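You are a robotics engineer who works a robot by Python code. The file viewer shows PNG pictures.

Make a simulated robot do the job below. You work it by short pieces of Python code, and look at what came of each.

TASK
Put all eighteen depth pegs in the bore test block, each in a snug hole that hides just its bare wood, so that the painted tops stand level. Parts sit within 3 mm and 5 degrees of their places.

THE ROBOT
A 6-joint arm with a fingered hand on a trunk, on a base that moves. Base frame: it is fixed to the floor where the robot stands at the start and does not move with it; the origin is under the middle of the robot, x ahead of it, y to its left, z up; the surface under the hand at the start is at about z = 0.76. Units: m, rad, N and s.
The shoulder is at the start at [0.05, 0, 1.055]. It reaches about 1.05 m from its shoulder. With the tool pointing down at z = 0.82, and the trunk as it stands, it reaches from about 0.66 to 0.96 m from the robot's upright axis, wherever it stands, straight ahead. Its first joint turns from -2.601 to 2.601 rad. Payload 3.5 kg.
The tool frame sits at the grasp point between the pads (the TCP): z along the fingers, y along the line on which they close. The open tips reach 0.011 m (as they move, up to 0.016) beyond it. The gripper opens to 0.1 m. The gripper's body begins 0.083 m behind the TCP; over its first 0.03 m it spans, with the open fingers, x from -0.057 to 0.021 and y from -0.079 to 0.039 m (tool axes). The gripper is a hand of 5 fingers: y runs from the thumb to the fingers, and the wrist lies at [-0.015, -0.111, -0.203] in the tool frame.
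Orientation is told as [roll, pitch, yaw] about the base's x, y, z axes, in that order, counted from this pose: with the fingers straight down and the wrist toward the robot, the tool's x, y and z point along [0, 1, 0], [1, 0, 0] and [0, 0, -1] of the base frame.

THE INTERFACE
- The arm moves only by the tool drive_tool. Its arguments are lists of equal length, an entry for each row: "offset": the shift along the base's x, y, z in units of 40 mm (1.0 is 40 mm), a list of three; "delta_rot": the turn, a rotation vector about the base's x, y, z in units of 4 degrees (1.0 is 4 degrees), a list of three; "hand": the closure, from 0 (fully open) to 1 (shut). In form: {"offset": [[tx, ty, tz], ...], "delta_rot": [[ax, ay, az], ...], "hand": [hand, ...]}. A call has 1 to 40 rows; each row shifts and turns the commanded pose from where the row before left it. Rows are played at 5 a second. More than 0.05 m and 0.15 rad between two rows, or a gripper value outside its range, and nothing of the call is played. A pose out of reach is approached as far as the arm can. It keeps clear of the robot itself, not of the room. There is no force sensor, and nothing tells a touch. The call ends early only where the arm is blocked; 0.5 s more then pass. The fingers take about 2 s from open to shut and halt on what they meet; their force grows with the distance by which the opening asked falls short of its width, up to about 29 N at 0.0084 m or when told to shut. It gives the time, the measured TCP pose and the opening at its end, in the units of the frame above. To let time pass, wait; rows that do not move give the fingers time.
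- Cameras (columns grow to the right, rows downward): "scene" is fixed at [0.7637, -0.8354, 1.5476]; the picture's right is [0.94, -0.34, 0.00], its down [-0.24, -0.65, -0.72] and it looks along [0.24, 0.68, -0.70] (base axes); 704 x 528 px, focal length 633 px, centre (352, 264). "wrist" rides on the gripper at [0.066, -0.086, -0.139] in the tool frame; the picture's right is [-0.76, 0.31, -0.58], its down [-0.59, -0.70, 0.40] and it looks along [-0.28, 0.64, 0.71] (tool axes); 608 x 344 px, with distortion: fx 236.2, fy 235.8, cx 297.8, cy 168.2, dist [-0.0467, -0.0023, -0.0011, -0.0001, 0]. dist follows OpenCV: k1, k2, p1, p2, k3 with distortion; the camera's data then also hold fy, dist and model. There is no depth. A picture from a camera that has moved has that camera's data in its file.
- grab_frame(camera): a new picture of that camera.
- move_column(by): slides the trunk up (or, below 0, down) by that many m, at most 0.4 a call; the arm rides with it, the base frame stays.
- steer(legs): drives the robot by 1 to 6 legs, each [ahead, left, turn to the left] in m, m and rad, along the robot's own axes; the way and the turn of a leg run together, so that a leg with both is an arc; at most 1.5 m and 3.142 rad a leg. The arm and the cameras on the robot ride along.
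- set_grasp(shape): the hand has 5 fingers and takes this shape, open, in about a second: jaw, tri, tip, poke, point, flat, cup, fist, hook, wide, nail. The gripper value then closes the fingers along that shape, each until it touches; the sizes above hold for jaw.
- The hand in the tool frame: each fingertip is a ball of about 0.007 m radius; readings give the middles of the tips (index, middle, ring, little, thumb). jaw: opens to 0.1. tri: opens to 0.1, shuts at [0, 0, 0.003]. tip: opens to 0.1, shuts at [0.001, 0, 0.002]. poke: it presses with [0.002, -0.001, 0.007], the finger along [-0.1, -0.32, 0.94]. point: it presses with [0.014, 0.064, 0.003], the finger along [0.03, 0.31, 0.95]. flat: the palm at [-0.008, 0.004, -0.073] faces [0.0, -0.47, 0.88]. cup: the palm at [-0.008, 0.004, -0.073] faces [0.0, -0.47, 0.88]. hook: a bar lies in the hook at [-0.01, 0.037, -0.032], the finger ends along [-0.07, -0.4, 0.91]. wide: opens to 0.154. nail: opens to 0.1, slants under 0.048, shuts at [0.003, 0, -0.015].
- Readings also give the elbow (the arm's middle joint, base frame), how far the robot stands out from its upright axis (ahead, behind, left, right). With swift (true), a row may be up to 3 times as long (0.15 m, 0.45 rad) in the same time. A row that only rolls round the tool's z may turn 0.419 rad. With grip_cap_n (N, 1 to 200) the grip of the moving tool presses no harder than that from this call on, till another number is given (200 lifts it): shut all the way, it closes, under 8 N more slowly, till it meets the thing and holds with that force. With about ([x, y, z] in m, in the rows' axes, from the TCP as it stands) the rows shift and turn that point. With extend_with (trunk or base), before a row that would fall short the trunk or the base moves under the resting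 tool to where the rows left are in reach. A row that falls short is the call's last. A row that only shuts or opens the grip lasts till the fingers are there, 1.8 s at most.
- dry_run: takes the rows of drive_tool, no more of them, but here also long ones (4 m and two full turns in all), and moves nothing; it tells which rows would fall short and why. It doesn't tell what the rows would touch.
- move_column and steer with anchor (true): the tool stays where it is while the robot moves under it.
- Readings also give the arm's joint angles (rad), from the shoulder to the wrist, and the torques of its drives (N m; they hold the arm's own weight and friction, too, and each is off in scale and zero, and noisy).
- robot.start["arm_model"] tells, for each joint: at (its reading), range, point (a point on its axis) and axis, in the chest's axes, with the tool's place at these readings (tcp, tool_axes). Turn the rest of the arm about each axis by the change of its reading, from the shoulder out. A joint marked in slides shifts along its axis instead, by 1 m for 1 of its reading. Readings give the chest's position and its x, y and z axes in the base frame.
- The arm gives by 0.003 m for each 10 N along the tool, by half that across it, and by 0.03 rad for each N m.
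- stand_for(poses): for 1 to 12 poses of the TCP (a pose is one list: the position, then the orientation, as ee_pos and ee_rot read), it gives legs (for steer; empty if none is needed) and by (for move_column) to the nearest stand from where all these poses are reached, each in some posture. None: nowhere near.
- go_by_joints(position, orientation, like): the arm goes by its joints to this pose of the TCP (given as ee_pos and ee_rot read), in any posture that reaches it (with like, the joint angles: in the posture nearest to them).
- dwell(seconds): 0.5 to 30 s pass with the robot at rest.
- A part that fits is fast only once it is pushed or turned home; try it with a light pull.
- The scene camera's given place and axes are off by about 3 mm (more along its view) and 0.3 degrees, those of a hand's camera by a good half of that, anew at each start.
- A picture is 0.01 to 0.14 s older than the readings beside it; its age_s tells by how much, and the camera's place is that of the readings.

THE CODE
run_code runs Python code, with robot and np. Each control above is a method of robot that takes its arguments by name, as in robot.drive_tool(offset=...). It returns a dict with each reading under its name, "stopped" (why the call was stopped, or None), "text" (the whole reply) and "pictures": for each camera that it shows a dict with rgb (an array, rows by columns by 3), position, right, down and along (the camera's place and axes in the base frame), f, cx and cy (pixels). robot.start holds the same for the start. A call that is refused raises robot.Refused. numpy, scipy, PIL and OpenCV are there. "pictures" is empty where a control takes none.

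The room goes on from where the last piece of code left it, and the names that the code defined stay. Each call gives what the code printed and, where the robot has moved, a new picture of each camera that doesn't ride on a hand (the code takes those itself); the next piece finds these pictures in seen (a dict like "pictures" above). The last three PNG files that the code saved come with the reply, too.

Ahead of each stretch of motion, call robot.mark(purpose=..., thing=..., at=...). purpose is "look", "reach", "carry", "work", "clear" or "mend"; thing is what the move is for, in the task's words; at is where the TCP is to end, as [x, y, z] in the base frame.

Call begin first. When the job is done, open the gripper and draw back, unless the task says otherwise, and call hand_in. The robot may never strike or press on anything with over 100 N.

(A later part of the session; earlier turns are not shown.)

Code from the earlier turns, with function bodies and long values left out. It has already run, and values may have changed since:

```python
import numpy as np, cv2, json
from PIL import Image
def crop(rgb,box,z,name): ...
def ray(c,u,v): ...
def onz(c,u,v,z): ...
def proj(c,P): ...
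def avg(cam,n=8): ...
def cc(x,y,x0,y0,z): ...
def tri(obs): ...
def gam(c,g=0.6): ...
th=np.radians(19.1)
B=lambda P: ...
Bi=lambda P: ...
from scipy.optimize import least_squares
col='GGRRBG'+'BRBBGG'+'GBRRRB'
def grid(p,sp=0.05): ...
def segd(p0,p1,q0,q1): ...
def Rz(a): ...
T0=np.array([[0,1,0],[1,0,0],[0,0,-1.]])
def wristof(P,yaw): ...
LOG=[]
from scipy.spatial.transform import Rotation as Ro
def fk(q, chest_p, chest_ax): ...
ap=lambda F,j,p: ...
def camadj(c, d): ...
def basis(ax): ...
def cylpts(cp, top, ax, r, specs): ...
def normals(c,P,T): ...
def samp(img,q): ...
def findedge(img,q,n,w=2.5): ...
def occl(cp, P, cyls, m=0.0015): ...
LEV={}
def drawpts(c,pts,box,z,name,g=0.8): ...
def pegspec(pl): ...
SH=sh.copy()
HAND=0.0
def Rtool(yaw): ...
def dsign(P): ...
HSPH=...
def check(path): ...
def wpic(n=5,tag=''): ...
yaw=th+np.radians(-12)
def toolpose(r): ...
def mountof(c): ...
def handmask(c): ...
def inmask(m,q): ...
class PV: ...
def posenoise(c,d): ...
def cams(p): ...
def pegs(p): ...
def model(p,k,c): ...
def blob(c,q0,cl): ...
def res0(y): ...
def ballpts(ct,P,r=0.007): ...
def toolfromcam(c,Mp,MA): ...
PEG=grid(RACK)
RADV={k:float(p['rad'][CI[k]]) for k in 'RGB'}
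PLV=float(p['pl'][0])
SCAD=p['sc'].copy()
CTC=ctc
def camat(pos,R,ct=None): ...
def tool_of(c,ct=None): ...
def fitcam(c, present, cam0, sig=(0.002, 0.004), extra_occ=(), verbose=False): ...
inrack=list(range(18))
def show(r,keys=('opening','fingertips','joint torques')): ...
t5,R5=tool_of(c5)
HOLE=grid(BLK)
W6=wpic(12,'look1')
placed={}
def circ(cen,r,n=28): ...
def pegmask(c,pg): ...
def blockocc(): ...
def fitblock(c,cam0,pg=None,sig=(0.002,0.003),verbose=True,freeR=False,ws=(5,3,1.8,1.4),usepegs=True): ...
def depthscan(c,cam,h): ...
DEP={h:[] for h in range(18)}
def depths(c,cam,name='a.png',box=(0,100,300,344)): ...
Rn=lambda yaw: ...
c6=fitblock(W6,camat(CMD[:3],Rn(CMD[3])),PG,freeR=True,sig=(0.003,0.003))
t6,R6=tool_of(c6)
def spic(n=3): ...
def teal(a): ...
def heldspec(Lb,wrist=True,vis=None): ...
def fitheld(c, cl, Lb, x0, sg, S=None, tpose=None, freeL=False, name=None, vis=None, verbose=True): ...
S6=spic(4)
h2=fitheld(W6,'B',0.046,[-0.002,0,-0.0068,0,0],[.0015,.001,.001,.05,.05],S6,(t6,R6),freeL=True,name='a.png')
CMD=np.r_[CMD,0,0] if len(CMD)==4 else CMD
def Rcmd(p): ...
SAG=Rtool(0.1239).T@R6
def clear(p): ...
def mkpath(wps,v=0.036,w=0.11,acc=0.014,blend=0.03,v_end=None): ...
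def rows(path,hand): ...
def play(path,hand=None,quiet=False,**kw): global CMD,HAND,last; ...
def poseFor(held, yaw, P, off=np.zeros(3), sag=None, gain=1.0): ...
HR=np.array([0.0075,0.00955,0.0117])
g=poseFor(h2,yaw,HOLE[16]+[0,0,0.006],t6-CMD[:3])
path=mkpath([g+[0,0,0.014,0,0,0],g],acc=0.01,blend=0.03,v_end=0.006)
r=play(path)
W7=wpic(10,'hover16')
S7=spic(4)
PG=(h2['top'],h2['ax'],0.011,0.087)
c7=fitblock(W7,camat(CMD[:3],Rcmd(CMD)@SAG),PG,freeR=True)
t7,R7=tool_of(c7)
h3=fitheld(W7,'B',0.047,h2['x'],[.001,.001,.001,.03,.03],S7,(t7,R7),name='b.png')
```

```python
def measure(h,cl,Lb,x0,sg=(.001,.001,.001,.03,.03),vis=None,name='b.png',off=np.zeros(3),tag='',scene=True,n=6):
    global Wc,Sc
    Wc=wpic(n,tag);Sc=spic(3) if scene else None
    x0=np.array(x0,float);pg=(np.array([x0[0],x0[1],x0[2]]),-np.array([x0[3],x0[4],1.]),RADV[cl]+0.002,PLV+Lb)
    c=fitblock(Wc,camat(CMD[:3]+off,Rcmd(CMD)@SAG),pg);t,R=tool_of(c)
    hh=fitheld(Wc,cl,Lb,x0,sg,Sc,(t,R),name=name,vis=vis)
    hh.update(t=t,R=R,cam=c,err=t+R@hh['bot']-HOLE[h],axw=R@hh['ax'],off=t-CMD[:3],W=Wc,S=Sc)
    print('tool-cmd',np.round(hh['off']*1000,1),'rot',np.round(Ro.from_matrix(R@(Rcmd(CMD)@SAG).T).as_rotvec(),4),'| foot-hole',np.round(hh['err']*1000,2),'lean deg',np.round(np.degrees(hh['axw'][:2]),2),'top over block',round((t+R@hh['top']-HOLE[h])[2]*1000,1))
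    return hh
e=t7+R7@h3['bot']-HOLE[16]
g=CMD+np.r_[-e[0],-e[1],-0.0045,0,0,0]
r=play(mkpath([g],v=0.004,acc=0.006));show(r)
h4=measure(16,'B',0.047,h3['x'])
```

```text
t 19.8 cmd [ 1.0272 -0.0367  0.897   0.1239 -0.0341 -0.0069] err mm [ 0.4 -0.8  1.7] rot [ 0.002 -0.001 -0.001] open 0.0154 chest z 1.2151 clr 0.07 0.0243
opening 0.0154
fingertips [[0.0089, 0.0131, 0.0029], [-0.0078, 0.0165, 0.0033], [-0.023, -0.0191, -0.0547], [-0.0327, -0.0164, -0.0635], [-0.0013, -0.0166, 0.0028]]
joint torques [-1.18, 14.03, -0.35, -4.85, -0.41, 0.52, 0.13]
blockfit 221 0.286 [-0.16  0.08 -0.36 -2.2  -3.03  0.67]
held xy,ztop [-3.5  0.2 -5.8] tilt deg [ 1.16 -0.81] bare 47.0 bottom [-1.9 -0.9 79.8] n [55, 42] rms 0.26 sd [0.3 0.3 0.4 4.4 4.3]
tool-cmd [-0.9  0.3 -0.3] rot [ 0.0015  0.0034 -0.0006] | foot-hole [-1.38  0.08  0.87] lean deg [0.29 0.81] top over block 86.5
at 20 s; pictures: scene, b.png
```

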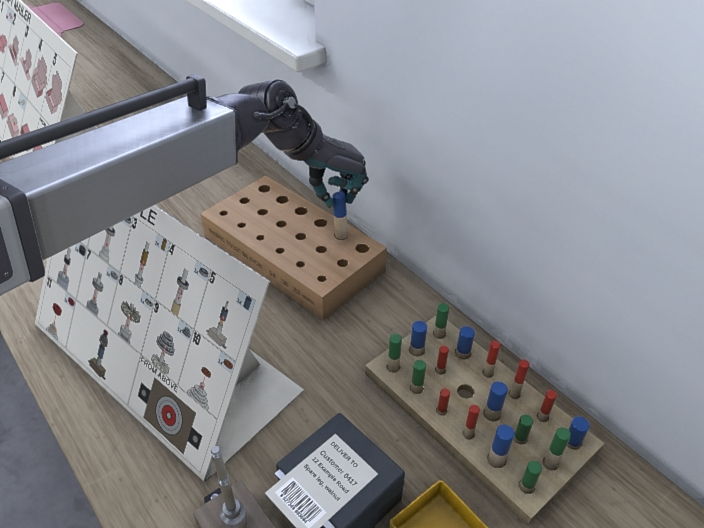

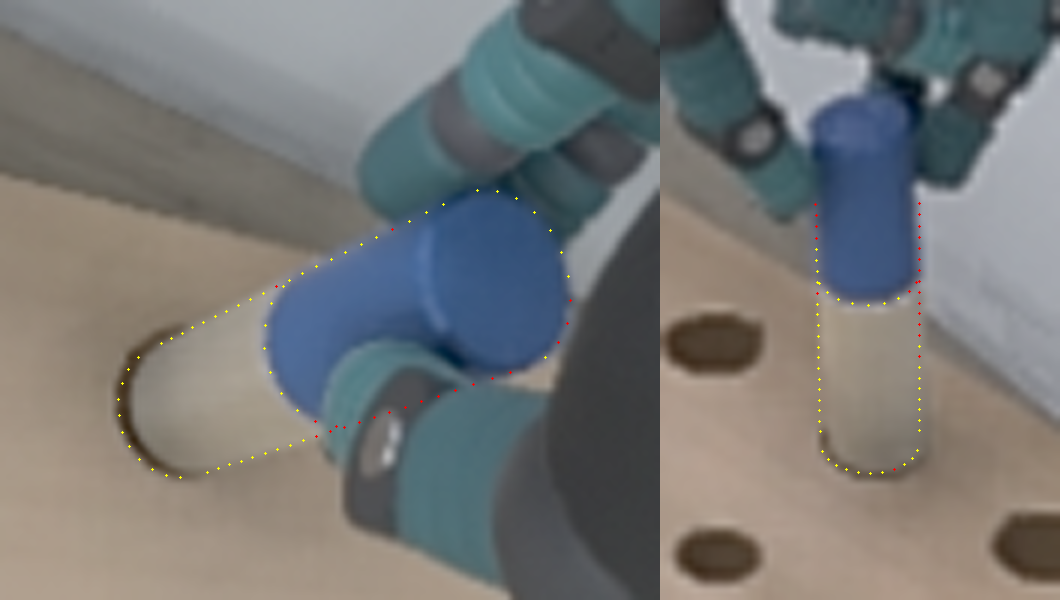

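```python
from scipy.ndimage import gaussian_filter1d
def findedge_in(img,q,n,w=2.5):
    ts=np.arange(-w-1.5,w+1.51,0.25);Q=q[:,None,:]+ts[None,:,None]*n[:,None,:]
    tn=np.stack([-n[:,1],n[:,0]],1)[:,None,:]
    v=(samp(img,Q)*2+samp(img,Q+0.7*tn)+samp(img,Q-0.7*tn))/4
    g=np.linalg.norm(gaussian_filter1d(v,2.0,axis=1,order=1),axis=2)*4
    e=q.copy();s_=np.zeros(len(q));inw=np.abs(ts)<=w
    for i in range(len(q)):
        gi=g[i];pk=np.where((gi[1:-1]>=gi[:-2])&(gi[1:-1]>gi[2:])&inw[1:-1])[0]+1
        if not len(pk): continue
        pk=pk[gi[pk]>=0.45*gi[pk].max()];k=pk[0];a,b,c_=gi[k-1:k+2]
        e[i]=q[i]+n[i]*(ts[k]+0.25*np.clip(0.5*(a-c_)/min(a-2*b+c_,-1e-9),-1,1));s_[i]=b
    return e,s_
def fitheld(c,cl,Lb,x0,sg,S=None,tpose=None,freeL=False,name=None,vis=None,verbose=True):
    r=RADV[cl];x0=np.r_[x0,Lb];sg=np.r_[sg,0.004 if freeL else 1e-6];y=np.zeros(6)
    def geo(x):
        ax=-np.array([x[3],x[4],1.]);return np.array([x[0]+x[3]*x[2],x[1]+x[4]*x[2],x[2]]),ax/np.linalg.norm(ax)
    cams_=[CTC];imgs=[c['rgbf']]
    m=np.zeros((344,608),np.uint8);ft=np.array(c['r']['fingertips']);q=proj(CTC,ft[4])[0]
    cv2.circle(m,(int(round(q[0])),int(round(q[1]))),15,1,-1);cv2.line(m,(int(q[0]),int(q[1])+3),(318,256),1,30);cv2.ellipse(m,(358,234),(62,44),-52,0,360,1,-1)
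    masks=[m]
    if S is not None:
        t,R=tpose;o=dict(S);o['position']=R.T@(S['position']-t)
        for k in('right','down','along'):o[k]=R.T@S[k]
        cams_.append(o);imgs.append(S['rgbf'])
        a=S['rgbf'];ms=teal(a)|((a.max(2)<90)&(a.max(2)-a.min(2)<16)&(a[...,2]>=a[...,0]))|((a[...,2]>a[...,0]+2)&(a[...,2]<1.3*a[...,0])&(a.max(2)<125))
        ms=cv2.morphologyEx(ms.astype(np.uint8),cv2.MORPH_OPEN,np.ones((3,3),np.uint8));masks.append(cv2.dilate(ms,np.ones((5,5),np.uint8)))
    def mod(x,k):
        top,ax=geo(x);sp=heldspec(x[5],k==0,vis);P,T=cylpts(cams_[k]['position'],top,ax,r,sp);return P,T
    for w in(4,3,2,1.4,1.3):
        x=x0+y*sg;obs=[];top,ax=geo(x)
        for k in range(len(cams_)):
            P,T=mod(x,k);q,n=normals(cams_[k],P,T);qa=proj(cams_[k],top+((P-top)@ax)[:,None]*ax);n=n*np.sign(((q-qa)*n).sum(1))[:,None]
            e,gq=findedge_in(imgs[k],q,n,w if k==0 else min(w,2));obs.append(((gq>3)&~inmask(masks[k],q),e,n,np.clip(gq/10,0.4,1)))
        def res(y):
            x=x0+y*sg;o=[]
            for k,(ok,e,n,wt) in enumerate(obs):
                r_=(((proj(cams_[k],mod(x,k)[0])-e)*n).sum(1)*wt)[ok]/0.3;o.append(r_/(1+(r_/1.5)**2)**.35/(1.5 if k==0 else 2.5))
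            return np.r_[np.concatenate(o),y]
        f=least_squares(res,y);y=f.x
    x=x0+y*sg;top,ax=geo(x);bot=top-ax*(PLV+x[5])
    if verbose: print('held xy,ztop',np.round(x[:3]*1000,1),'tilt deg',np.round(np.degrees(x[3:5]),2),'bare',round(x[5]*1000,1),'bottom',np.round(bot*1000,1),'n',[int(o[0].sum()) for o in obs],'rms',round(float(np.std(f.fun[:-6])*.45),2))
    ims=[]
    for k,(ok,e,n,wt) in enumerate(obs):
        q=proj(cams_[k],mod(x,k)[0]);cq=q.mean(0).astype(int)
        if k==0: ims.append(drawpts(c,[(q[ok],(255,255,0)),(q[~ok],(255,0,0))],(220,170,330,270),6,None,.6))
        else: ims.append(cv2.resize(drawpts(S,[(q[ok],(255,255,0)),(q[~ok],(255,0,0))],(cq[0]-25,cq[1]-42,cq[0]+25,cq[1]+33),8,None,.7),(400,600)))
    if name: Image.fromarray(np.hstack(ims)).save(name)
    return dict(x=x[:5],top=top,ax=ax,bot=bot,Lb=x[5],im=np.hstack(ims))
sg_=[.0015,.001,.001,.04,.04]
for W_,S_,tp2 in((W6,S6,(t6,R6)),(W7,S7,(t7,R7)),(h4['W'],h4['S'],(h4['t'],h4['R']))):
    a=fitheld(W_,'B',0.047,[-.003,0,-.0065,0,0],sg_);b=fitheld(W_,'B',0.047,[-.003,0,-.0065,0,0],sg_,S_,tp2,name='b.png')
    print('   ',(tp2[0]+tp2[1]@a['bot']-HOLE[16])*1000,(tp2[0]+tp2[1]@b['bot']-HOLE[16])*1000)
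print((h4['t']+h4['R']@h3['bot']-HOLE[16])*1000)
```

```text
held xy,ztop [-2.6 -0.4 -7.3] tilt deg [ 2.05 -0.62] bare 47.0 bottom [ 0.2 -1.3 78.3] n [57] rms 0.26
held xy,ztop [-3.1  0.1 -6.5] tilt deg [ 2.21 -0.81] bare 47.0 bottom [-0.  -1.  79.1] n [57, 48] rms 0.21
    [  45.6132 -142.5878   20.14  ] [  45.8974 -142.7684   19.354 ]
held xy,ztop [-2.7 -0.6 -6.9] tilt deg [-0.4   0.34] bare 47.0 bottom [-3.3 -0.1 78.7] n [55] rms 0.27
held xy,ztop [-3.  -0.3 -6.3] tilt deg [-0.29  0.21] bare 47.0 bottom [-3.4  0.  79.3] n [56, 59] rms 0.22
    [ 0.4085 -1.3024  6.5102] [ 0.6193 -1.4496  5.9524]
held xy,ztop [-2.6 -0.9 -6.9] tilt deg [-0.38  1.19] bare 47.0 bottom [-3.1  0.8 78.7] n [56] rms 0.25
held xy,ztop [-2.7 -0.8 -6.8] tilt deg [-0.32  1.14] bare 47.0 bottom [-3.2  0.8 78.9] n [56, 60] rms 0.22
    [ 0.3906 -0.9289  1.9723] [ 0.4377 -0.9436  1.8369]
[-0.3158 -1.2573  1.497 ]
at 20 s; pictures: b.png
```

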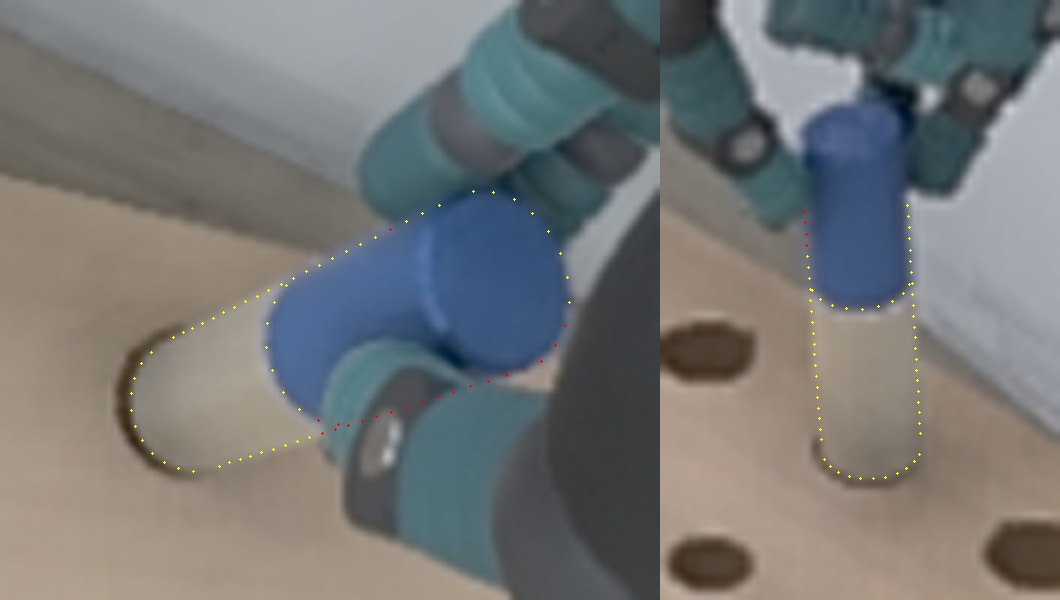

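```python
h4b=b
g=CMD+np.r_[-0.00044,0.00094,0,0,0,0]
path=np.array([g+[0,0,-z,0,0,0] for z in(0.0002,0.002,0.006,0.010,0.0135)])
r=play(path);show(r)
h5=measure(16,'B',0.047,h4b['x'],vis=0.068)
```

```text
t 21.2 cmd [ 1.0268 -0.0358  0.8835  0.1239 -0.0341 -0.0069] err mm [ 0.6  0.2 -1.1] rot [ 0.002 -0.001 -0.001] open 0.0177 chest z 1.2151 clr 0.0598 0.0244
opening 0.0177
fingertips [[0.0086, 0.0133, 0.003], [-0.0097, 0.0165, 0.0032], [-0.023, -0.0191, -0.0547], [-0.0327, -0.0164, -0.0635], [0.0011, -0.0166, 0.0031]]
joint torques [-0.34, 14.66, -0.45, -5.08, -0.4, 0.47, 0.07]
blockfit 216 0.293 [-0.38  0.28  1.09 -1.57 -3.64  1.16]
held xy,ztop [-2.4 -0.5 -6.8] tilt deg [-0.36 -0.01] bare 47.0 bottom [-2.9 -0.5 78.8] n [43, 42] rms 0.23
tool-cmd [-0.1  0.1 -1.6] rot [ 0.0024  0.0033 -0.0004] | foot-hole [ -0.49  -0.01 -12.89] lean deg [-0.7   2.17] top over block 72.7
at 21 s; pictures: scene, b.png
```

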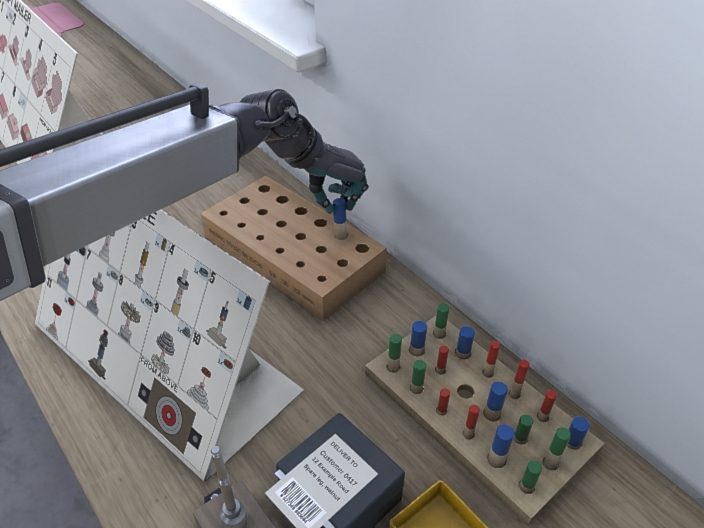

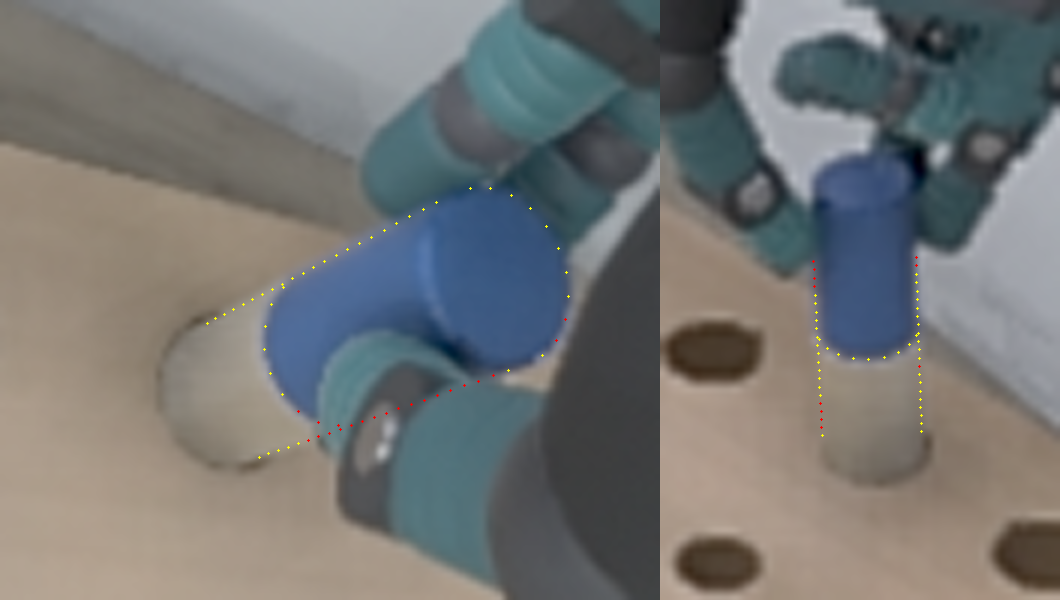

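```python
def seatpose(hh,h,tilt=(0,0),extra=0.0):
    g=CMD.copy();g[4:6]=tilt;Rg=Rcmd(g)@Rcmd(CMD).T@hh['R'];x=hh['x']
    gp=np.array([x[0]+x[3]*0.003,x[1]+x[4]*0.003,0.003])
    g[:3]=HOLE[h]+[0,0,PLV-(0.003-x[2])+extra]-Rg@gp-hh['off'];return g
g=seatpose(h5,16,extra=0.0002);print(g-CMD)
r=play(mkpath([g],v=0.009,acc=0.006));show(r)
h6=measure(16,'B',0.047,h5['x'],vis=0.036)
```

```text
[ 0.0014 -0.003  -0.0338  0.      0.0341  0.0069]
t 22.7 cmd [ 1.0282 -0.0388  0.8498  0.1239  0.      0.    ] err mm [-0.2  1.4 -1. ] rot [ 0.    -0.003 -0.001] open 0.0156 chest z 1.2151 clr 0.0339 0.0242
opening 0.0156
fingertips [[0.0086, 0.0116, 0.0032], [-0.0097, 0.0165, 0.0032], [-0.023, -0.0191, -0.0547], [-0.0327, -0.0164, -0.0635], [0.0004, -0.0154, 0.0029]]
joint torques [-0.39, 14.1, -0.53, -5.89, -0.34, 0.52, 0.07]
blockfit 195 0.282 [-0.39 -0.35 -0.08 -0.4  -5.15  1.53]
held xy,ztop [-3.1 -0.8 -6.8] tilt deg [-0.39  0.62] bare 47.0 bottom [-3.6  0.  78.8] n [34, 38] rms 0.2
tool-cmd [-0.4  1.2 -0.6] rot [0.0041 0.0034 0.0008] | foot-hole [  0.65   0.29 -45.84] lean deg [-0.93  0.07] top over block 39.8
at 23 s; pictures: scene, b.png
```

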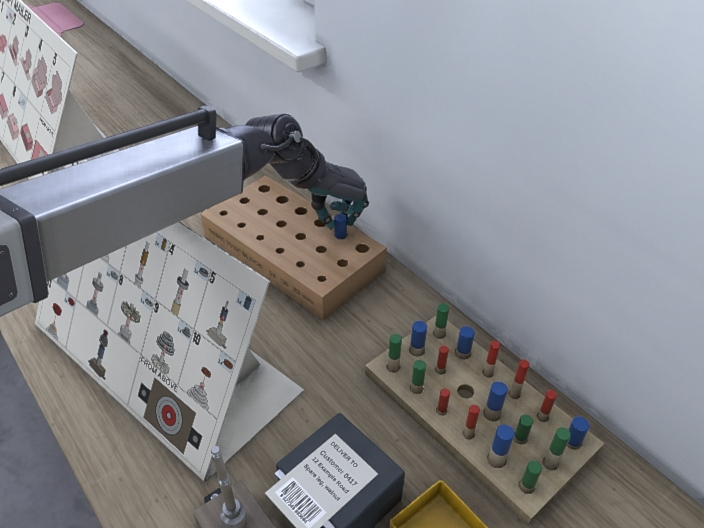

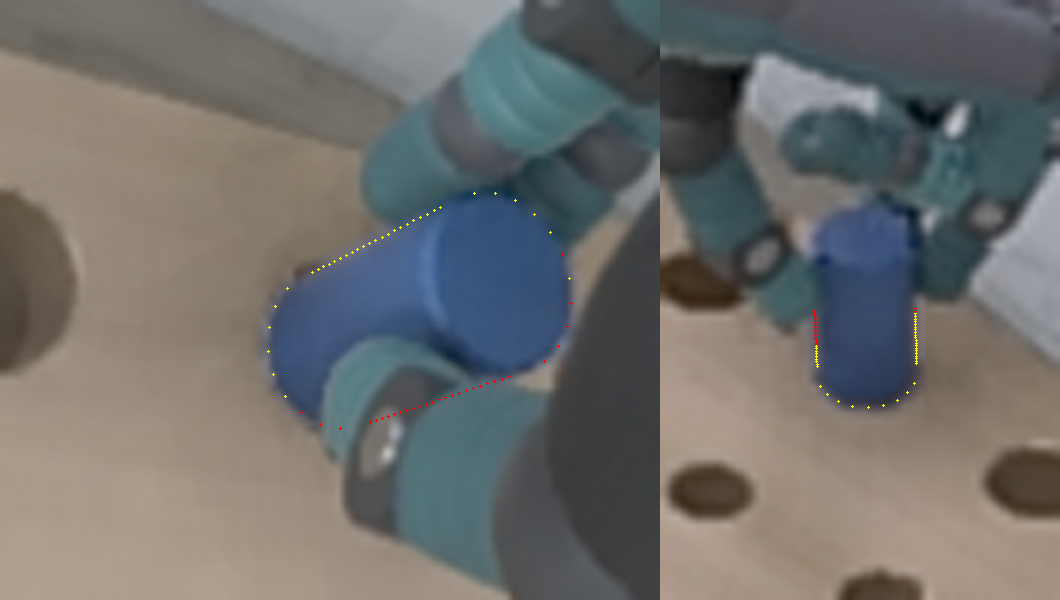

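```python
placed[16]=8
depths(h6['W'],h6['cam'])
OPEN={'R':0.78,'G':0.74,'B':0.70}
def fingerballs(cl):
    o=(0.68-OPEN[cl])*0.05;out=[]
    def cap(a,b,ra,rb):
        for t in np.linspace(0,1,7): out.append(np.r_[np.array(a)*(1-t)+np.array(b)*t,ra*(1-t)+rb*t])
    cap([0,-0.0242-o,0.003],[0,-0.038-o*.8,-0.016],0.0085,0.011);cap([0,-0.038-o*.8,-0.016],[0,-0.045,-0.05],0.011,0.014)
    for x in(0.0087,-0.008):
        cap([x,0.0228+o,0.0035],[x,0.031+o*.8,-0.012],0.0076,0.008);cap([x,0.031+o*.8,-0.012],[x,0.04,-0.035],0.008,0.009)
    cap([-0.027,0.02,-0.028],[-0.022,-0.017,-0.04],0.009,0.007);cap([-0.045,0.022,-0.037],[-0.033,-0.016,-0.049],0.008,0.007)
    return np.array(out)
def fingerroom(p,cl,others):
    Fb=fingerballs(cl);P=p[:3]+Fb[:,:3]@Rcmd(p).T;m=0.05
    for x,y,zt,r in others:
        d=np.hypot(np.maximum(np.hypot(P[:,0]-x,P[:,1]-y)-r,0),np.maximum(P[:,2]-zt,0))-Fb[:,3];m=min(m,d.min())
    return m
rackothers=lambda i,pres:[(*PEG[j],RADV[col[j]]) for j in pres if j!=i]
blockothers=lambda h,pl:[(*HOLE[j,:2],HOLE[j,2]+0.04,HR[j//6]) for j in pl if j!=h]
for h in range(18):
    o=[]
    for yd in(-80,-70,-60,-50,-36,-25,-12,0,30,54,70,85):
        p_=np.r_[HOLE[h,:2],HOLE[h,2]+0.032,th+np.radians(yd),0,0];c_=clear(p_);fr_=fingerroom(p_,'RGB'[h//6],blockothers(h,range(18)))
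        if c_['r']<0.803 and c_['arm']>0.014 and c_['wall']>0.012: o.append('%d:a%d f%d'%(yd,c_['arm']*1000,fr_*1000))
    print('hole',h,' '.join(o))
for i in range(18):
    o=[]
    for yd in(-60,-50,-43,-30,-20,-10,0,15,30,47):
        p_=np.r_[PEG[i,:2],PEG[i,2]-0.007,th+np.radians(yd),0,0];c_=clear(p_);fr_=fingerroom(p_,col[i],rackothers(i,[j for j in inrack if LEV[j]<=LEV[i]]))
        if c_['r']<0.803 and c_['arm']>0.014 and c_['wall']>0.012 and c_['hand']>0.018: o.append('%d:a%d f%d'%(yd,min(c_['arm'],c_['hand'])*1000,fr_*1000))
    print('peg',i,col[i],LEV[i],' '.join(o))
```

```text
8 depth 44.8 score 0.86 n 85 max 56 angle 2
9 depth 17.5 score 0.30 n 48 max 56 angle 15
10 depth 13.5 score 0.07 n 42 max 34 angle 30
11 depth 20.0 score 0.08 n 16 max 22 angle 41
13 depth 40.5 score 0.32 n 31 max 56 angle 24
14 depth 22.8 score 0.56 n 49 max 56 angle 18
15 depth 17.0 score 0.26 n 47 max 56 angle 23
hole 0 -60:a23 f6 -50:a20 f8 -36:a16 f10 -25:a14 f7 -12:a15 f4 0:a14 f5 30:a15 f4 54:a21 f11 70:a26 f9 85:a31 f3
hole 1 -70:a26 f2 -60:a23 f5 -50:a20 f8 -36:a16 f10 -25:a15 f7 -12:a14 f4 0:a14 f5 30:a16 f4 54:a21 f11 70:a26 f7 85:a31 f3
hole 2 -80:a30 f0 -70:a26 f2 -60:a23 f5 -50:a20 f8 -36:a16 f10 -25:a15 f7 -12:a14 f4 30:a16 f4 54:a21 f11 70:a27 f7 85:a32 f3
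hole 3 -80:a30 f0 -70:a27 f2 -60:a23 f5 -50:a20 f8 -36:a16 f10 -25:a16 f7 -12:a14 f4 30:a16 f4 54:a22 f11 70:a27 f7 85:a31 f3
hole 4 -80:a30 f0 -70:a27 f2 -60:a24 f5 -50:a20 f8 -36:a17 f10 -25:a16 f7 30:a15 f4 54:a21 f11 70:a26 f7 85:a31 f3
hole 5 -80:a31 f0 -70:a27 f2 -60:a24 f5 -50:a21 f10 -36:a17 f10 -25:a15 f7 30:a15 f4 54:a20 f11 70:a25 f7 85:a31 f6
hole 6 -36:a26 f8 -25:a24 f4 -12:a22 f1 0:a21 f0 30:a24 f1 54:a30 f8 70:a35 f7
hole 7 -50:a29 f5 -36:a26 f8 -25:a24 f4 -12:a22 f1 0:a22 f0 30:a24 f1 54:a30 f8 70:a35 f4 85:a39 f0
hole 8 -60:a32 f2 -50:a29 f5 -36:a26 f8 -25:a24 f4 -12:a22 f1 0:a22 f0 30:a25 f1 54:a31 f8 70:a35 f4 85:a40 f0
hole 9 -70:a35 f0 -60:a32 f2 -50:a30 f5 -36:a26 f8 -25:a24 f4 -12:a23 f1 0:a22 f0 30:a25 f1 54:a31 f8 70:a35 f4 85:a39 f0
hole 10 -70:a36 f0 -60:a33 f2 -50:a30 f5 -36:a27 f8 -25:a24 f4 -12:a23 f1 0:a23 f0 30:a25 f1 54:a30 f8 70:a34 f4 85:a39 f0
hole 11 -80:a39 f-1 -70:a36 f0 -60:a33 f2 -50:a30 f7 -36:a27 f8 -25:a25 f4 -12:a23 f1 0:a23 f0 30:a24 f1 54:a29 f8 70:a34 f4 85:a39 f3
hole 12 -12:a31 f2 0:a31 f-2 30:a33 f2 54:a38 f13
hole 13 -25:a33 f9 -12:a31 f2 0:a31 f-2 30:a33 f2 54:a38 f8
hole 14 -36:a35 f8 -25:a33 f9 -12:a32 f2 0:a31 f-2 30:a34 f2 54:a39 f8
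hole 15 -36:a35 f8 -25:a33 f9 -12:a32 f2 0:a31 f-2 30:a34 f2 54:a39 f8
hole 16 -50:a38 f2 -36:a35 f8 -25:a33 f9 -12:a32 f2 0:a32 f-2 30:a34 f2
hole 17 -50:a38 f5 -36:a35 f13 -25:a34 f9 -12:a32 f2 0:a32 f-2 30:a33 f2
peg 0 G 4 -10:a19 f8 0:a33 f10 15:a39 f8 30:a41 f9 47:a61 f12
peg 1 G 2 -30:a22 f10 -20:a37 f9 -10:a52 f9 0:a65 f11 15:a65 f9 30:a78 f10 47:a104 f15
peg 2 R 0 -50:a24 f50 -43:a34 f50 -30:a54 f50 -20:a70 f50 -10:a86 f50 0:a96 f50 15:a104 f50 30:a122 f50 47:a150 f50
peg 3 R 3 -60:a56 f16 -50:a68 f12 -43:a78 f9 -30:a98 f5 -20:a113 f3 -10:a126 f4 0:a129 f5 15:a143 f4 30:a165 f5 47:a186 f10
peg 4 B 4 -60:a96 f11 -50:a108 f13 -43:a118 f15 -30:a137 f15 -20:a152 f14 -10:a166 f15 0:a172 f16 15:a189 f15 30:a210 f15 47:a217 f14
peg 5 G 1 -60:a129 f49 -50:a141 f50 -43:a151 f48 -30:a169 f44 -20:a183 f40 -10:a197 f36 0:a209 f32 15:a224 f27 30:a234 f25 47:a241 f27
peg 6 B 2 0:a15 f26 15:a38 f25 30:a56 f18 47:a71 f15
peg 7 R 1 -20:a23 f3 -10:a39 f4 0:a55 f5 15:a76 f4 30:a93 f5 47:a106 f10
peg 8 B 5 -60:a27 f7 -50:a31 f9 -43:a37 f11 -30:a53 f9 -20:a68 f8 -10:a83 f7 0:a98 f9 15:a118 f7 30:a133 f9 47:a144 f14
peg 9 B 3 -60:a50 f12 -50:a61 f13 -43:a70 f15 -30:a88 f11 -20:a103 f5 -10:a118 f1 0:a132 f0 15:a150 f1 30:a164 f8 47:a174 f18
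peg 10 G 0 -60:a83 f20 -50:a95 f21 -43:a104 f22 -30:a122 f20 -20:a136 f21 -10:a150 f23 0:a163 f25 15:a179 f23 30:a191 f24
peg 11 G 5 -60:a124 f20 -50:a135 f17 -43:a144 f17 -30:a162 f18 -20:a175 f18 -10:a188 f16 0:a200 f15 15:a215 f16 30:a226 f18
peg 12 G 3 -60:a25 f9 -50:a22 f10 -43:a21 f12 -30:a18 f9 -20:a17 f5 -10:a17 f3 0:a20 f1 15:a36 f3 30:a53 f8
peg 13 B 1 -60:a16 f28 -20:a20 f5 -10:a34 f1 0:a48 f0 15:a69 f1 30:a85 f8
peg 14 R 4 -60:a30 f15 -50:a31 f18 -43:a35 f20 -30:a48 f24 -20:a61 f27 -10:a75 f31 0:a88 f28 15:a107 f23 30:a122 f18
peg 15 R 5 -60:a54 f12 -50:a61 f16 -43:a68 f18 -30:a84 f13 -20:a97 f10 -10:a111 f8 0:a124 f7 15:a142 f8 30:a155 f11
peg 16 R 2 -50:a89 f11 -43:a97 f13 -30:a114 f15 -20:a128 f12 -10:a141 f9 0:a153 f8 15:a170 f9
peg 17 B 0 -50:a120 f15 -43:a128 f15 -30:a145 f17 -20:a158 f20 -10:a170 f25
at 23 s; pictures: a.png
```

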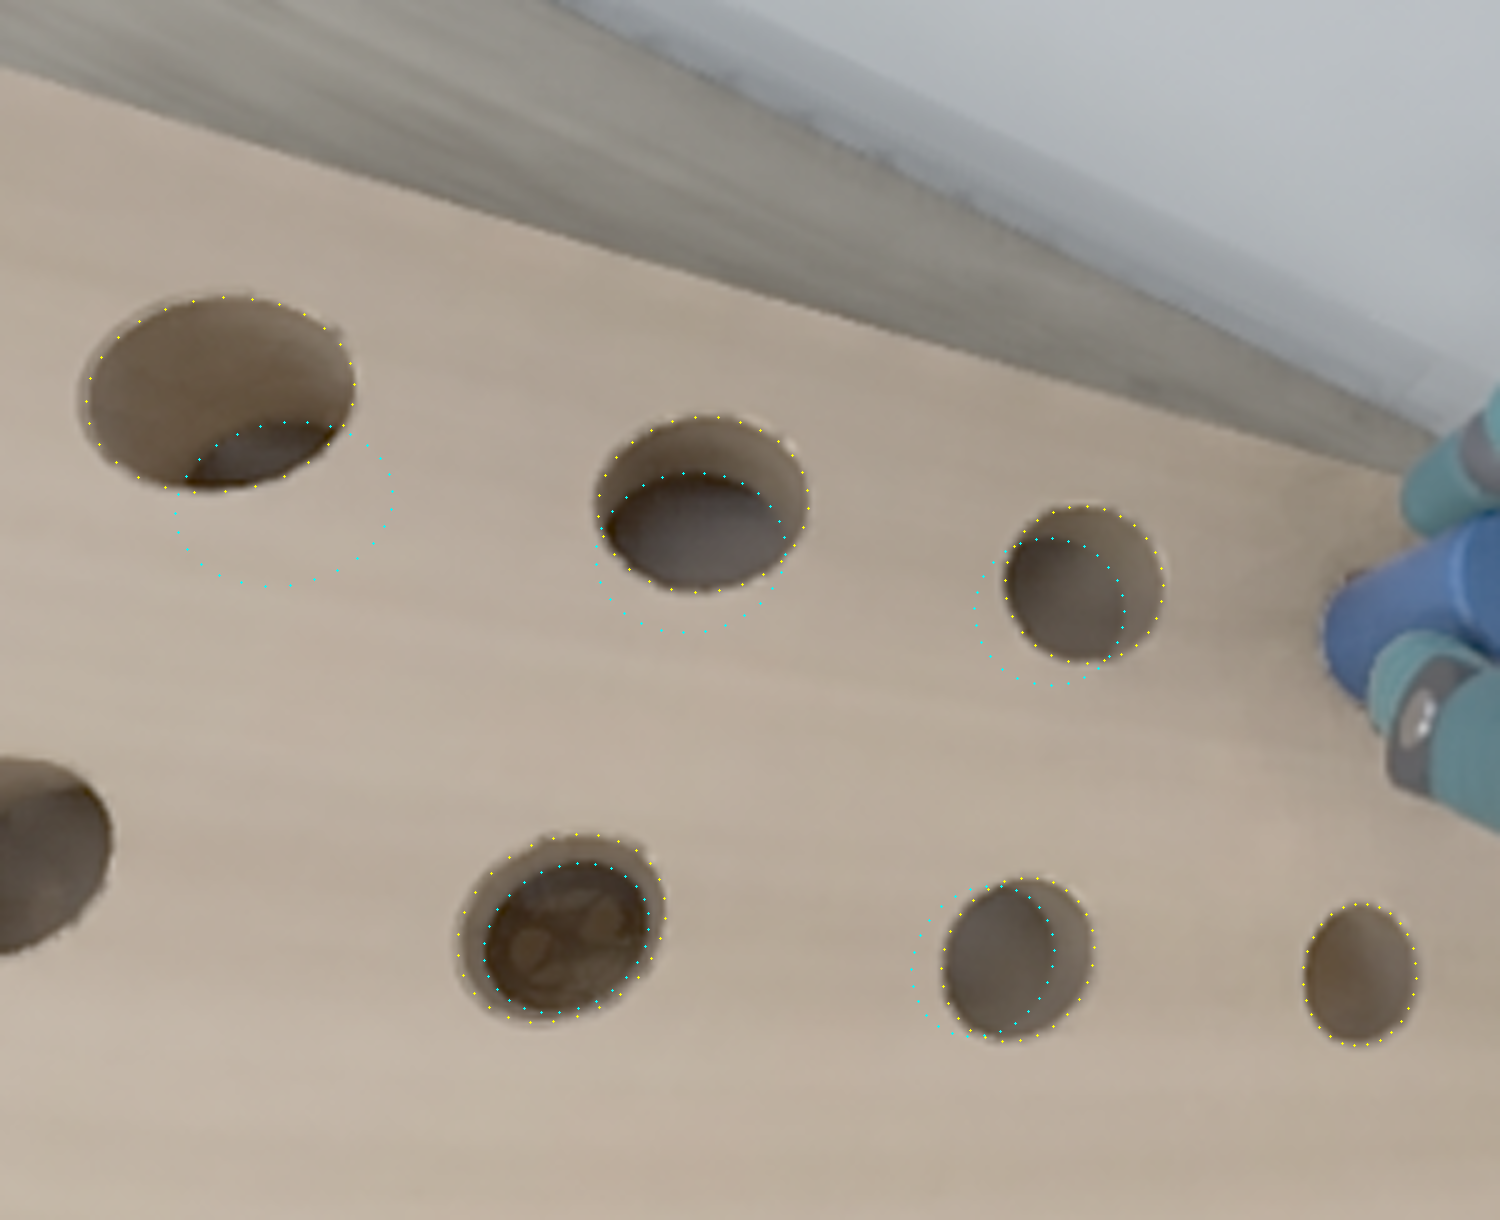

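```python
GP={'R':np.array([0.0004,0.0003,-0.007]),'G':np.array([0.0004,0.0,-0.007]),'B':np.array([0.0004,-0.0002,-0.007])}
OFFR=np.array([-0.0007,0.0002,-0.0004]);OFFB=np.array([-0.0006,0.0006,-0.0004])
NAME={'R':'red','G':'green','B':'blue'}
def pathroom(path,cl,others):
    full=np.vstack([CMD,path]);fine=np.vstack([full[:-1]*(1-t)+full[1:]*t for t in(0.25,0.5,0.75,1)]);return min(fingerroom(p,cl,others) for p in fine)
def pickpose(i,yd):
    g=np.r_[0,0,0,th+np.radians(yd),0,0];g[:3]=PEG[i]-Rcmd(g)@SAG@GP[col[i]]-OFFR;return g
def lookrack(i,name='a.png'):
    W=wpic(5,'at%d'%i);c=fitcam(W,inrack,camat(CMD[:3]+OFFR,Rcmd(CMD)@SAG),verbose=True);t,R=tool_of(c);pt=R.T@(PEG[i]-t)
    print('tool-cmd',np.round((t-CMD[:3])*1000,1),'rot',np.round(Ro.from_matrix(R@(Rcmd(CMD)@SAG).T).as_rotvec(),4),'peg in tool',np.round(pt*1000,1))
    if name: drawpts(W,[(proj(c,cylpts(c['position'],PEG[j],[0,0,1],RADV[col[j]],pegspec(PLV))[0]),(255,255,0)) for j in inrack],(60,70,420,344),3,name,.6)
    return dict(t=t,R=R,pt=pt,W=W,cam=c)
def release_and_reach(i,yd,clprev,zt=0.905,go=True):
    g=pickpose(i,yd);up=CMD.copy();up[2]=zt;up[4:6]=0;ab=g.copy();ab[2]=max(zt,g[2]+0.055)
    path=mkpath([up,ab,g],acc=0.012,v_end=0.006,blend=[(zt-CMD[2]-0.024,0.05),(0.05,ab[2]-g[2]-0.03)])
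    oth=rackothers(-1,inrack)+blockothers(-1,placed)
    print(check(path),'finger room',round(pathroom(path[2:],col[i],oth) if False else min(fingerroom(p,col[i],oth) for p in path[2:]),4))
    if not go: return path
    robot.mark(purpose='clear',thing='%s depth peg'%NAME[clprev],at=[float(x) for x in up[:3]])
    play(np.array([CMD]),OPEN[clprev],quiet=True)
    robot.mark(purpose='reach',thing='%s depth peg'%NAME[col[i]],at=[float(x) for x in g[:3]])
    k=np.arange(len(path));hand=np.where(k<4,OPEN[clprev],OPEN[col[i]])
    play(path,hand);return lookrack(i)
path=release_and_reach(15,-45,'B',go=False);print(np.c_[B(path[:,:3]),np.degrees(path[:,3]-th)])
L=release_and_reach(15,-45,'B');show(last)
```

```text
{'n': 20, 'r': np.float64(0.764), 'arm': 0.0339, 'hand': 0.1358, 'wall': 0.0204} finger room 0.0036
[[  0.9589  -0.3731   0.8559 -12.    ]
 [  0.9589  -0.3731   0.873  -12.    ]
 [  0.9591  -0.3839   0.8968 -12.885 ]
 [  0.9596  -0.4136   0.9049 -15.3217]
 [  0.9602  -0.4446   0.905  -17.8648]
 [  0.9607  -0.4757   0.905  -20.4079]
 [  0.9613  -0.5067   0.905  -22.9511]
 [  0.9618  -0.5377   0.905  -25.4942]
 [  0.9624  -0.5688   0.905  -28.0374]
 [  0.9629  -0.5998   0.905  -30.5805]
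 [  0.9635  -0.6308   0.905  -33.1237]
 [  0.964   -0.6619   0.905  -35.6668]
 [  0.9646  -0.6929   0.905  -38.21  ]
 [  0.9651  -0.7238   0.905  -40.7443]
 [  0.9656  -0.7512   0.9031 -42.9927]
 [  0.966   -0.7712   0.8923 -44.6254]
 [  0.9661  -0.7757   0.874  -45.    ]
 [  0.9661  -0.7757   0.8599 -45.    ]
 [  0.9661  -0.7757   0.8512 -45.    ]
 [  0.9661  -0.7757   0.8479 -45.    ]]
{'n': 20, 'r': np.float64(0.764), 'arm': 0.0339, 'hand': 0.1358, 'wall': 0.0204} finger room 0.0036
t 28.6 cmd [ 1.1667 -0.4169  0.8479 -0.452   0.      0.    ] err mm [ 0.4 -0.8 -0.3] rot [ 0.002  0.001 -0.001] open 0.0214 chest z 1.2151 clr 0.0339 0.0204
fit 180 0.273 [ 0.8 -1.4  1.3 -0.6 -3.4  1.7]
tool-cmd [ 1.  -0.4 -0.7] rot [ 0.0038  0.0003 -0.0002] peg in tool [ 0.2 -1.5 -7.3]
opening 0.0214
fingertips [[0.0089, 0.0175, 0.0037], [-0.0092, 0.0176, 0.0039], [-0.0243, -0.0167, -0.0418], [-0.0329, -0.0155, -0.0495], [0.0, -0.0193, 0.0024]]
joint torques [-0.97, 14.67, -0.08, -6.18, -0.44, 0.5, 0.07]
at 29 s; pictures: scene, a.png
```

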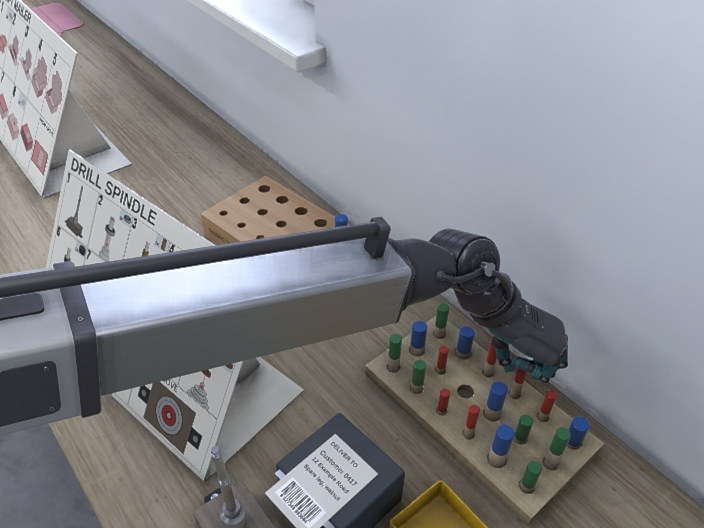

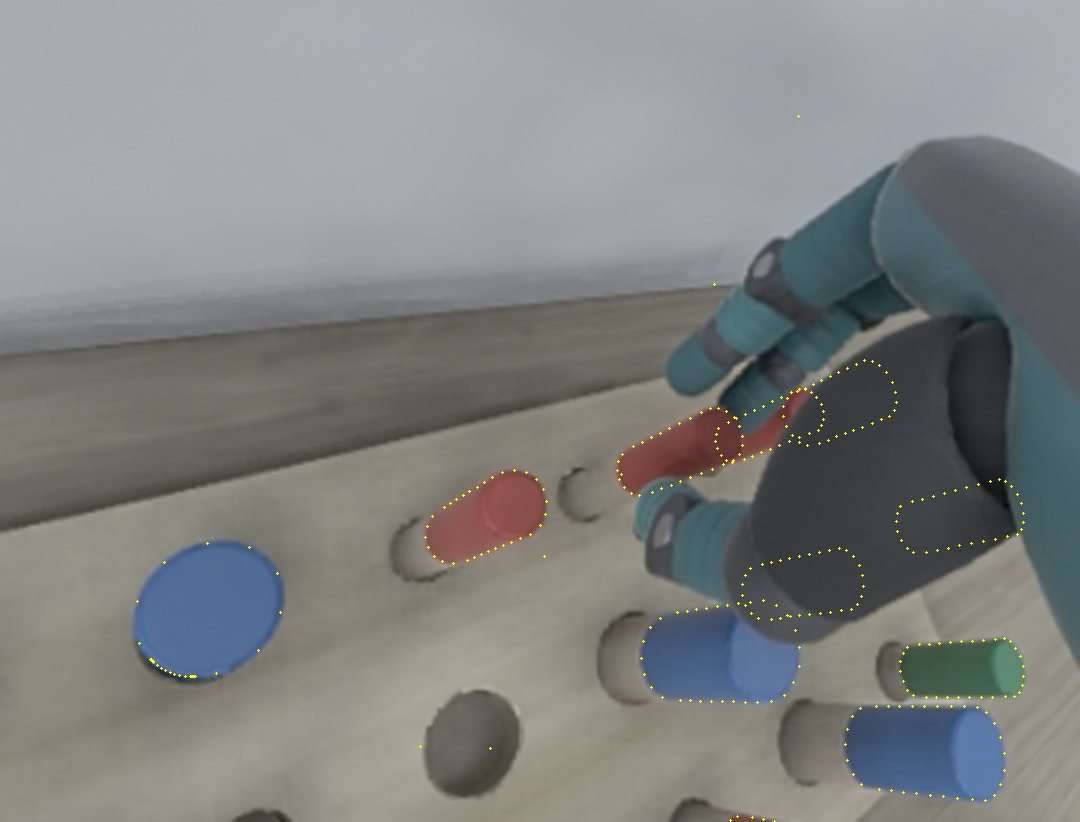

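```python
BARE=lambda i:0.017+0.006*LEV[i]
def nominal(i):
    x=np.r_[GP[col[i]],0,0];return dict(x=x,top=x[:3],ax=np.array([0,0,-1.]),bot=x[:3]+[0,0,PLV+BARE(i)])
def footroom(path,i,others):
    full=np.vstack([CMD,path]);fine=np.vstack([full[:-1]*(1-t)+full[1:]*t for t in(0.25,0.5,0.75,1)]);m=0.05;b=nominal(i)['bot']
    for p in fine:
        f_=p[:3]+Rcmd(p)@b
        for x,y,zt,r in others: m=min(m,np.hypot(max(np.hypot(f_[0]-x,f_[1]-y)-r-RADV[col[i]],0),max(f_[2]-zt,0)))
    return m
def grip(i,L,cap=8):
    d=L['R']@(L['pt']-GP[col[i]]);d[2]=0;e=L['pt']-GP[col[i]]
    if abs(e[0])>0.0006 or abs(e[1])>0.001:
        g=CMD+np.r_[d,0,0,0];play(np.array([g,g]),[HAND,1.0],quiet=True,grip_cap_n=cap)
    else: play(np.array([CMD]),1.0,quiet=True,grip_cap_n=cap)
    print('gripped: opening',last['opening'],[last['fingertips'][k] for k in(0,1,4)])
def carrypath(i,h,yd,hover=0.007):
    n=nominal(i);g=poseFor(n,th+np.radians(yd),HOLE[h]+[0,0,hover],OFFB,gain=0)
    oth=rackothers(i,inrack)+blockothers(h,placed);Lz=n['bot'][2]
    for zf in np.arange(0.838,0.90,0.004):
        zt=zf+Lz;up=CMD.copy();up[2]=zt;ab=g.copy();ab[2]=zt
        path=mkpath([up,ab,g],acc=0.009,v_end=0.006,blend=[(min(0.04,zt-CMD[2]-0.03),0.04),(0.04,max(zt-g[2]-0.008,0.004))])
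        ck=check(path)
        if footroom(path,i,oth)>0.013 and ck['arm']>0.02: break
    print('carry foot z',round(zf,3),ck,'foot room',round(footroom(path,i,oth),4));return path,g
def carry(i,h,yd):
    path,g=carrypath(i,h,yd)
    robot.mark(purpose='carry',thing='%s depth peg'%NAME[col[i]],at=[float(x) for x in g[:3]-[0,0,BARE(i)+0.007]])
    play(path);inrack.remove(i);print('opening',last['opening'],[last['fingertips'][k] for k in(0,1,4)])
    return hoverlook(i,h)
def hoverlook(i,h,x0=None):
    hh=measure(h,col[i],BARE(i),nominal(i)['x'] if x0 is None else x0,sg=(.002,.0015,.001,.05,.05),off=OFFB,tag='hover%d'%h,n=8);return hh
grip(15,L)
Wg=wpic(4,'grip15');hg=fitheld(Wg,'R',BARE(15),nominal(15)['x'],[.002,.0015,.001,.05,.05],vis=0.06,name='c.png')
if 0.006<last['opening']<0.016:
    hh=carry(15,4,-52);depths(hh['W'],hh['cam'])
```

```text
gripped: opening 0.0092 [[0.0081, 0.0128, 0.0023], [-0.01, 0.0095, 0.0043], [0.0005, -0.0102, 0.0016]]
held xy,ztop [ 1.8  1.8 -7.3] tilt deg [-1.64 -2.52] bare 47.0 bottom [-0.4 -1.6 78.2] n [47] rms 0.16
carry foot z 0.862 {'n': 19, 'r': np.float64(0.7624), 'arm': 0.0659, 'hand': 0.1055, 'wall': 0.0218} foot room 0.013
t 34.4 cmd [ 0.9396 -0.089   0.9022 -0.5742  0.      0.    ] err mm [1.  0.2 2.5] rot [-0.003 -0.004 -0.001] open 0.0084 chest z 1.2151 clr 0.0659 0.0218
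opening 0.0084 [[0.0095, 0.0117, 0.0032], [-0.0094, 0.0082, 0.003], [-0.0001, -0.0095, 0.0018]]
blockfit 310 0.254 [ 2.05 -0.29  0.28 -0.34 -2.59  0.47]
held xy,ztop [ 1.8  2.1 -7.1] tilt deg [-0.89 -1.3 ] bare 47.0 bottom [ 0.5  0.3 78.5] n [63, 54] rms 0.19
tool-cmd [-0.5 -0.8  0.4] rot [0.0026 0.0003 0.0005] | foot-hole [ 0.15 -1.09  8.  ] lean deg [1.24 0.19] top over block 93.6
2 depth 26.5 score 0.68 n 47 max 56 angle 5
3 depth 18.3 score 0.55 n 42 max 56 angle 15
4 depth 19.0 score 0.43 n 31 max 30 angle 26
7 depth 24.3 score 0.54 n 46 max 56 angle 14
8 depth 42.8 score 1.01 n 49 max 56 angle 9
9 depth 17.5 score 0.47 n 46 max 56 angle 17
10 depth 34.8 score 0.37 n 16 max 38 angle 27
11 depth 14.5 score 0.08 n 36 max 26 angle 36
14 depth 22.8 score 0.16 n 45 max 56 angle 21
15 depth 13.3 score 0.06 n 47 max 54 angle 24
17 depth 17.3 score 0.13 n 35 max 29 angle 39
at 34 s; pictures: scene, c.png, b.png, a.png
```

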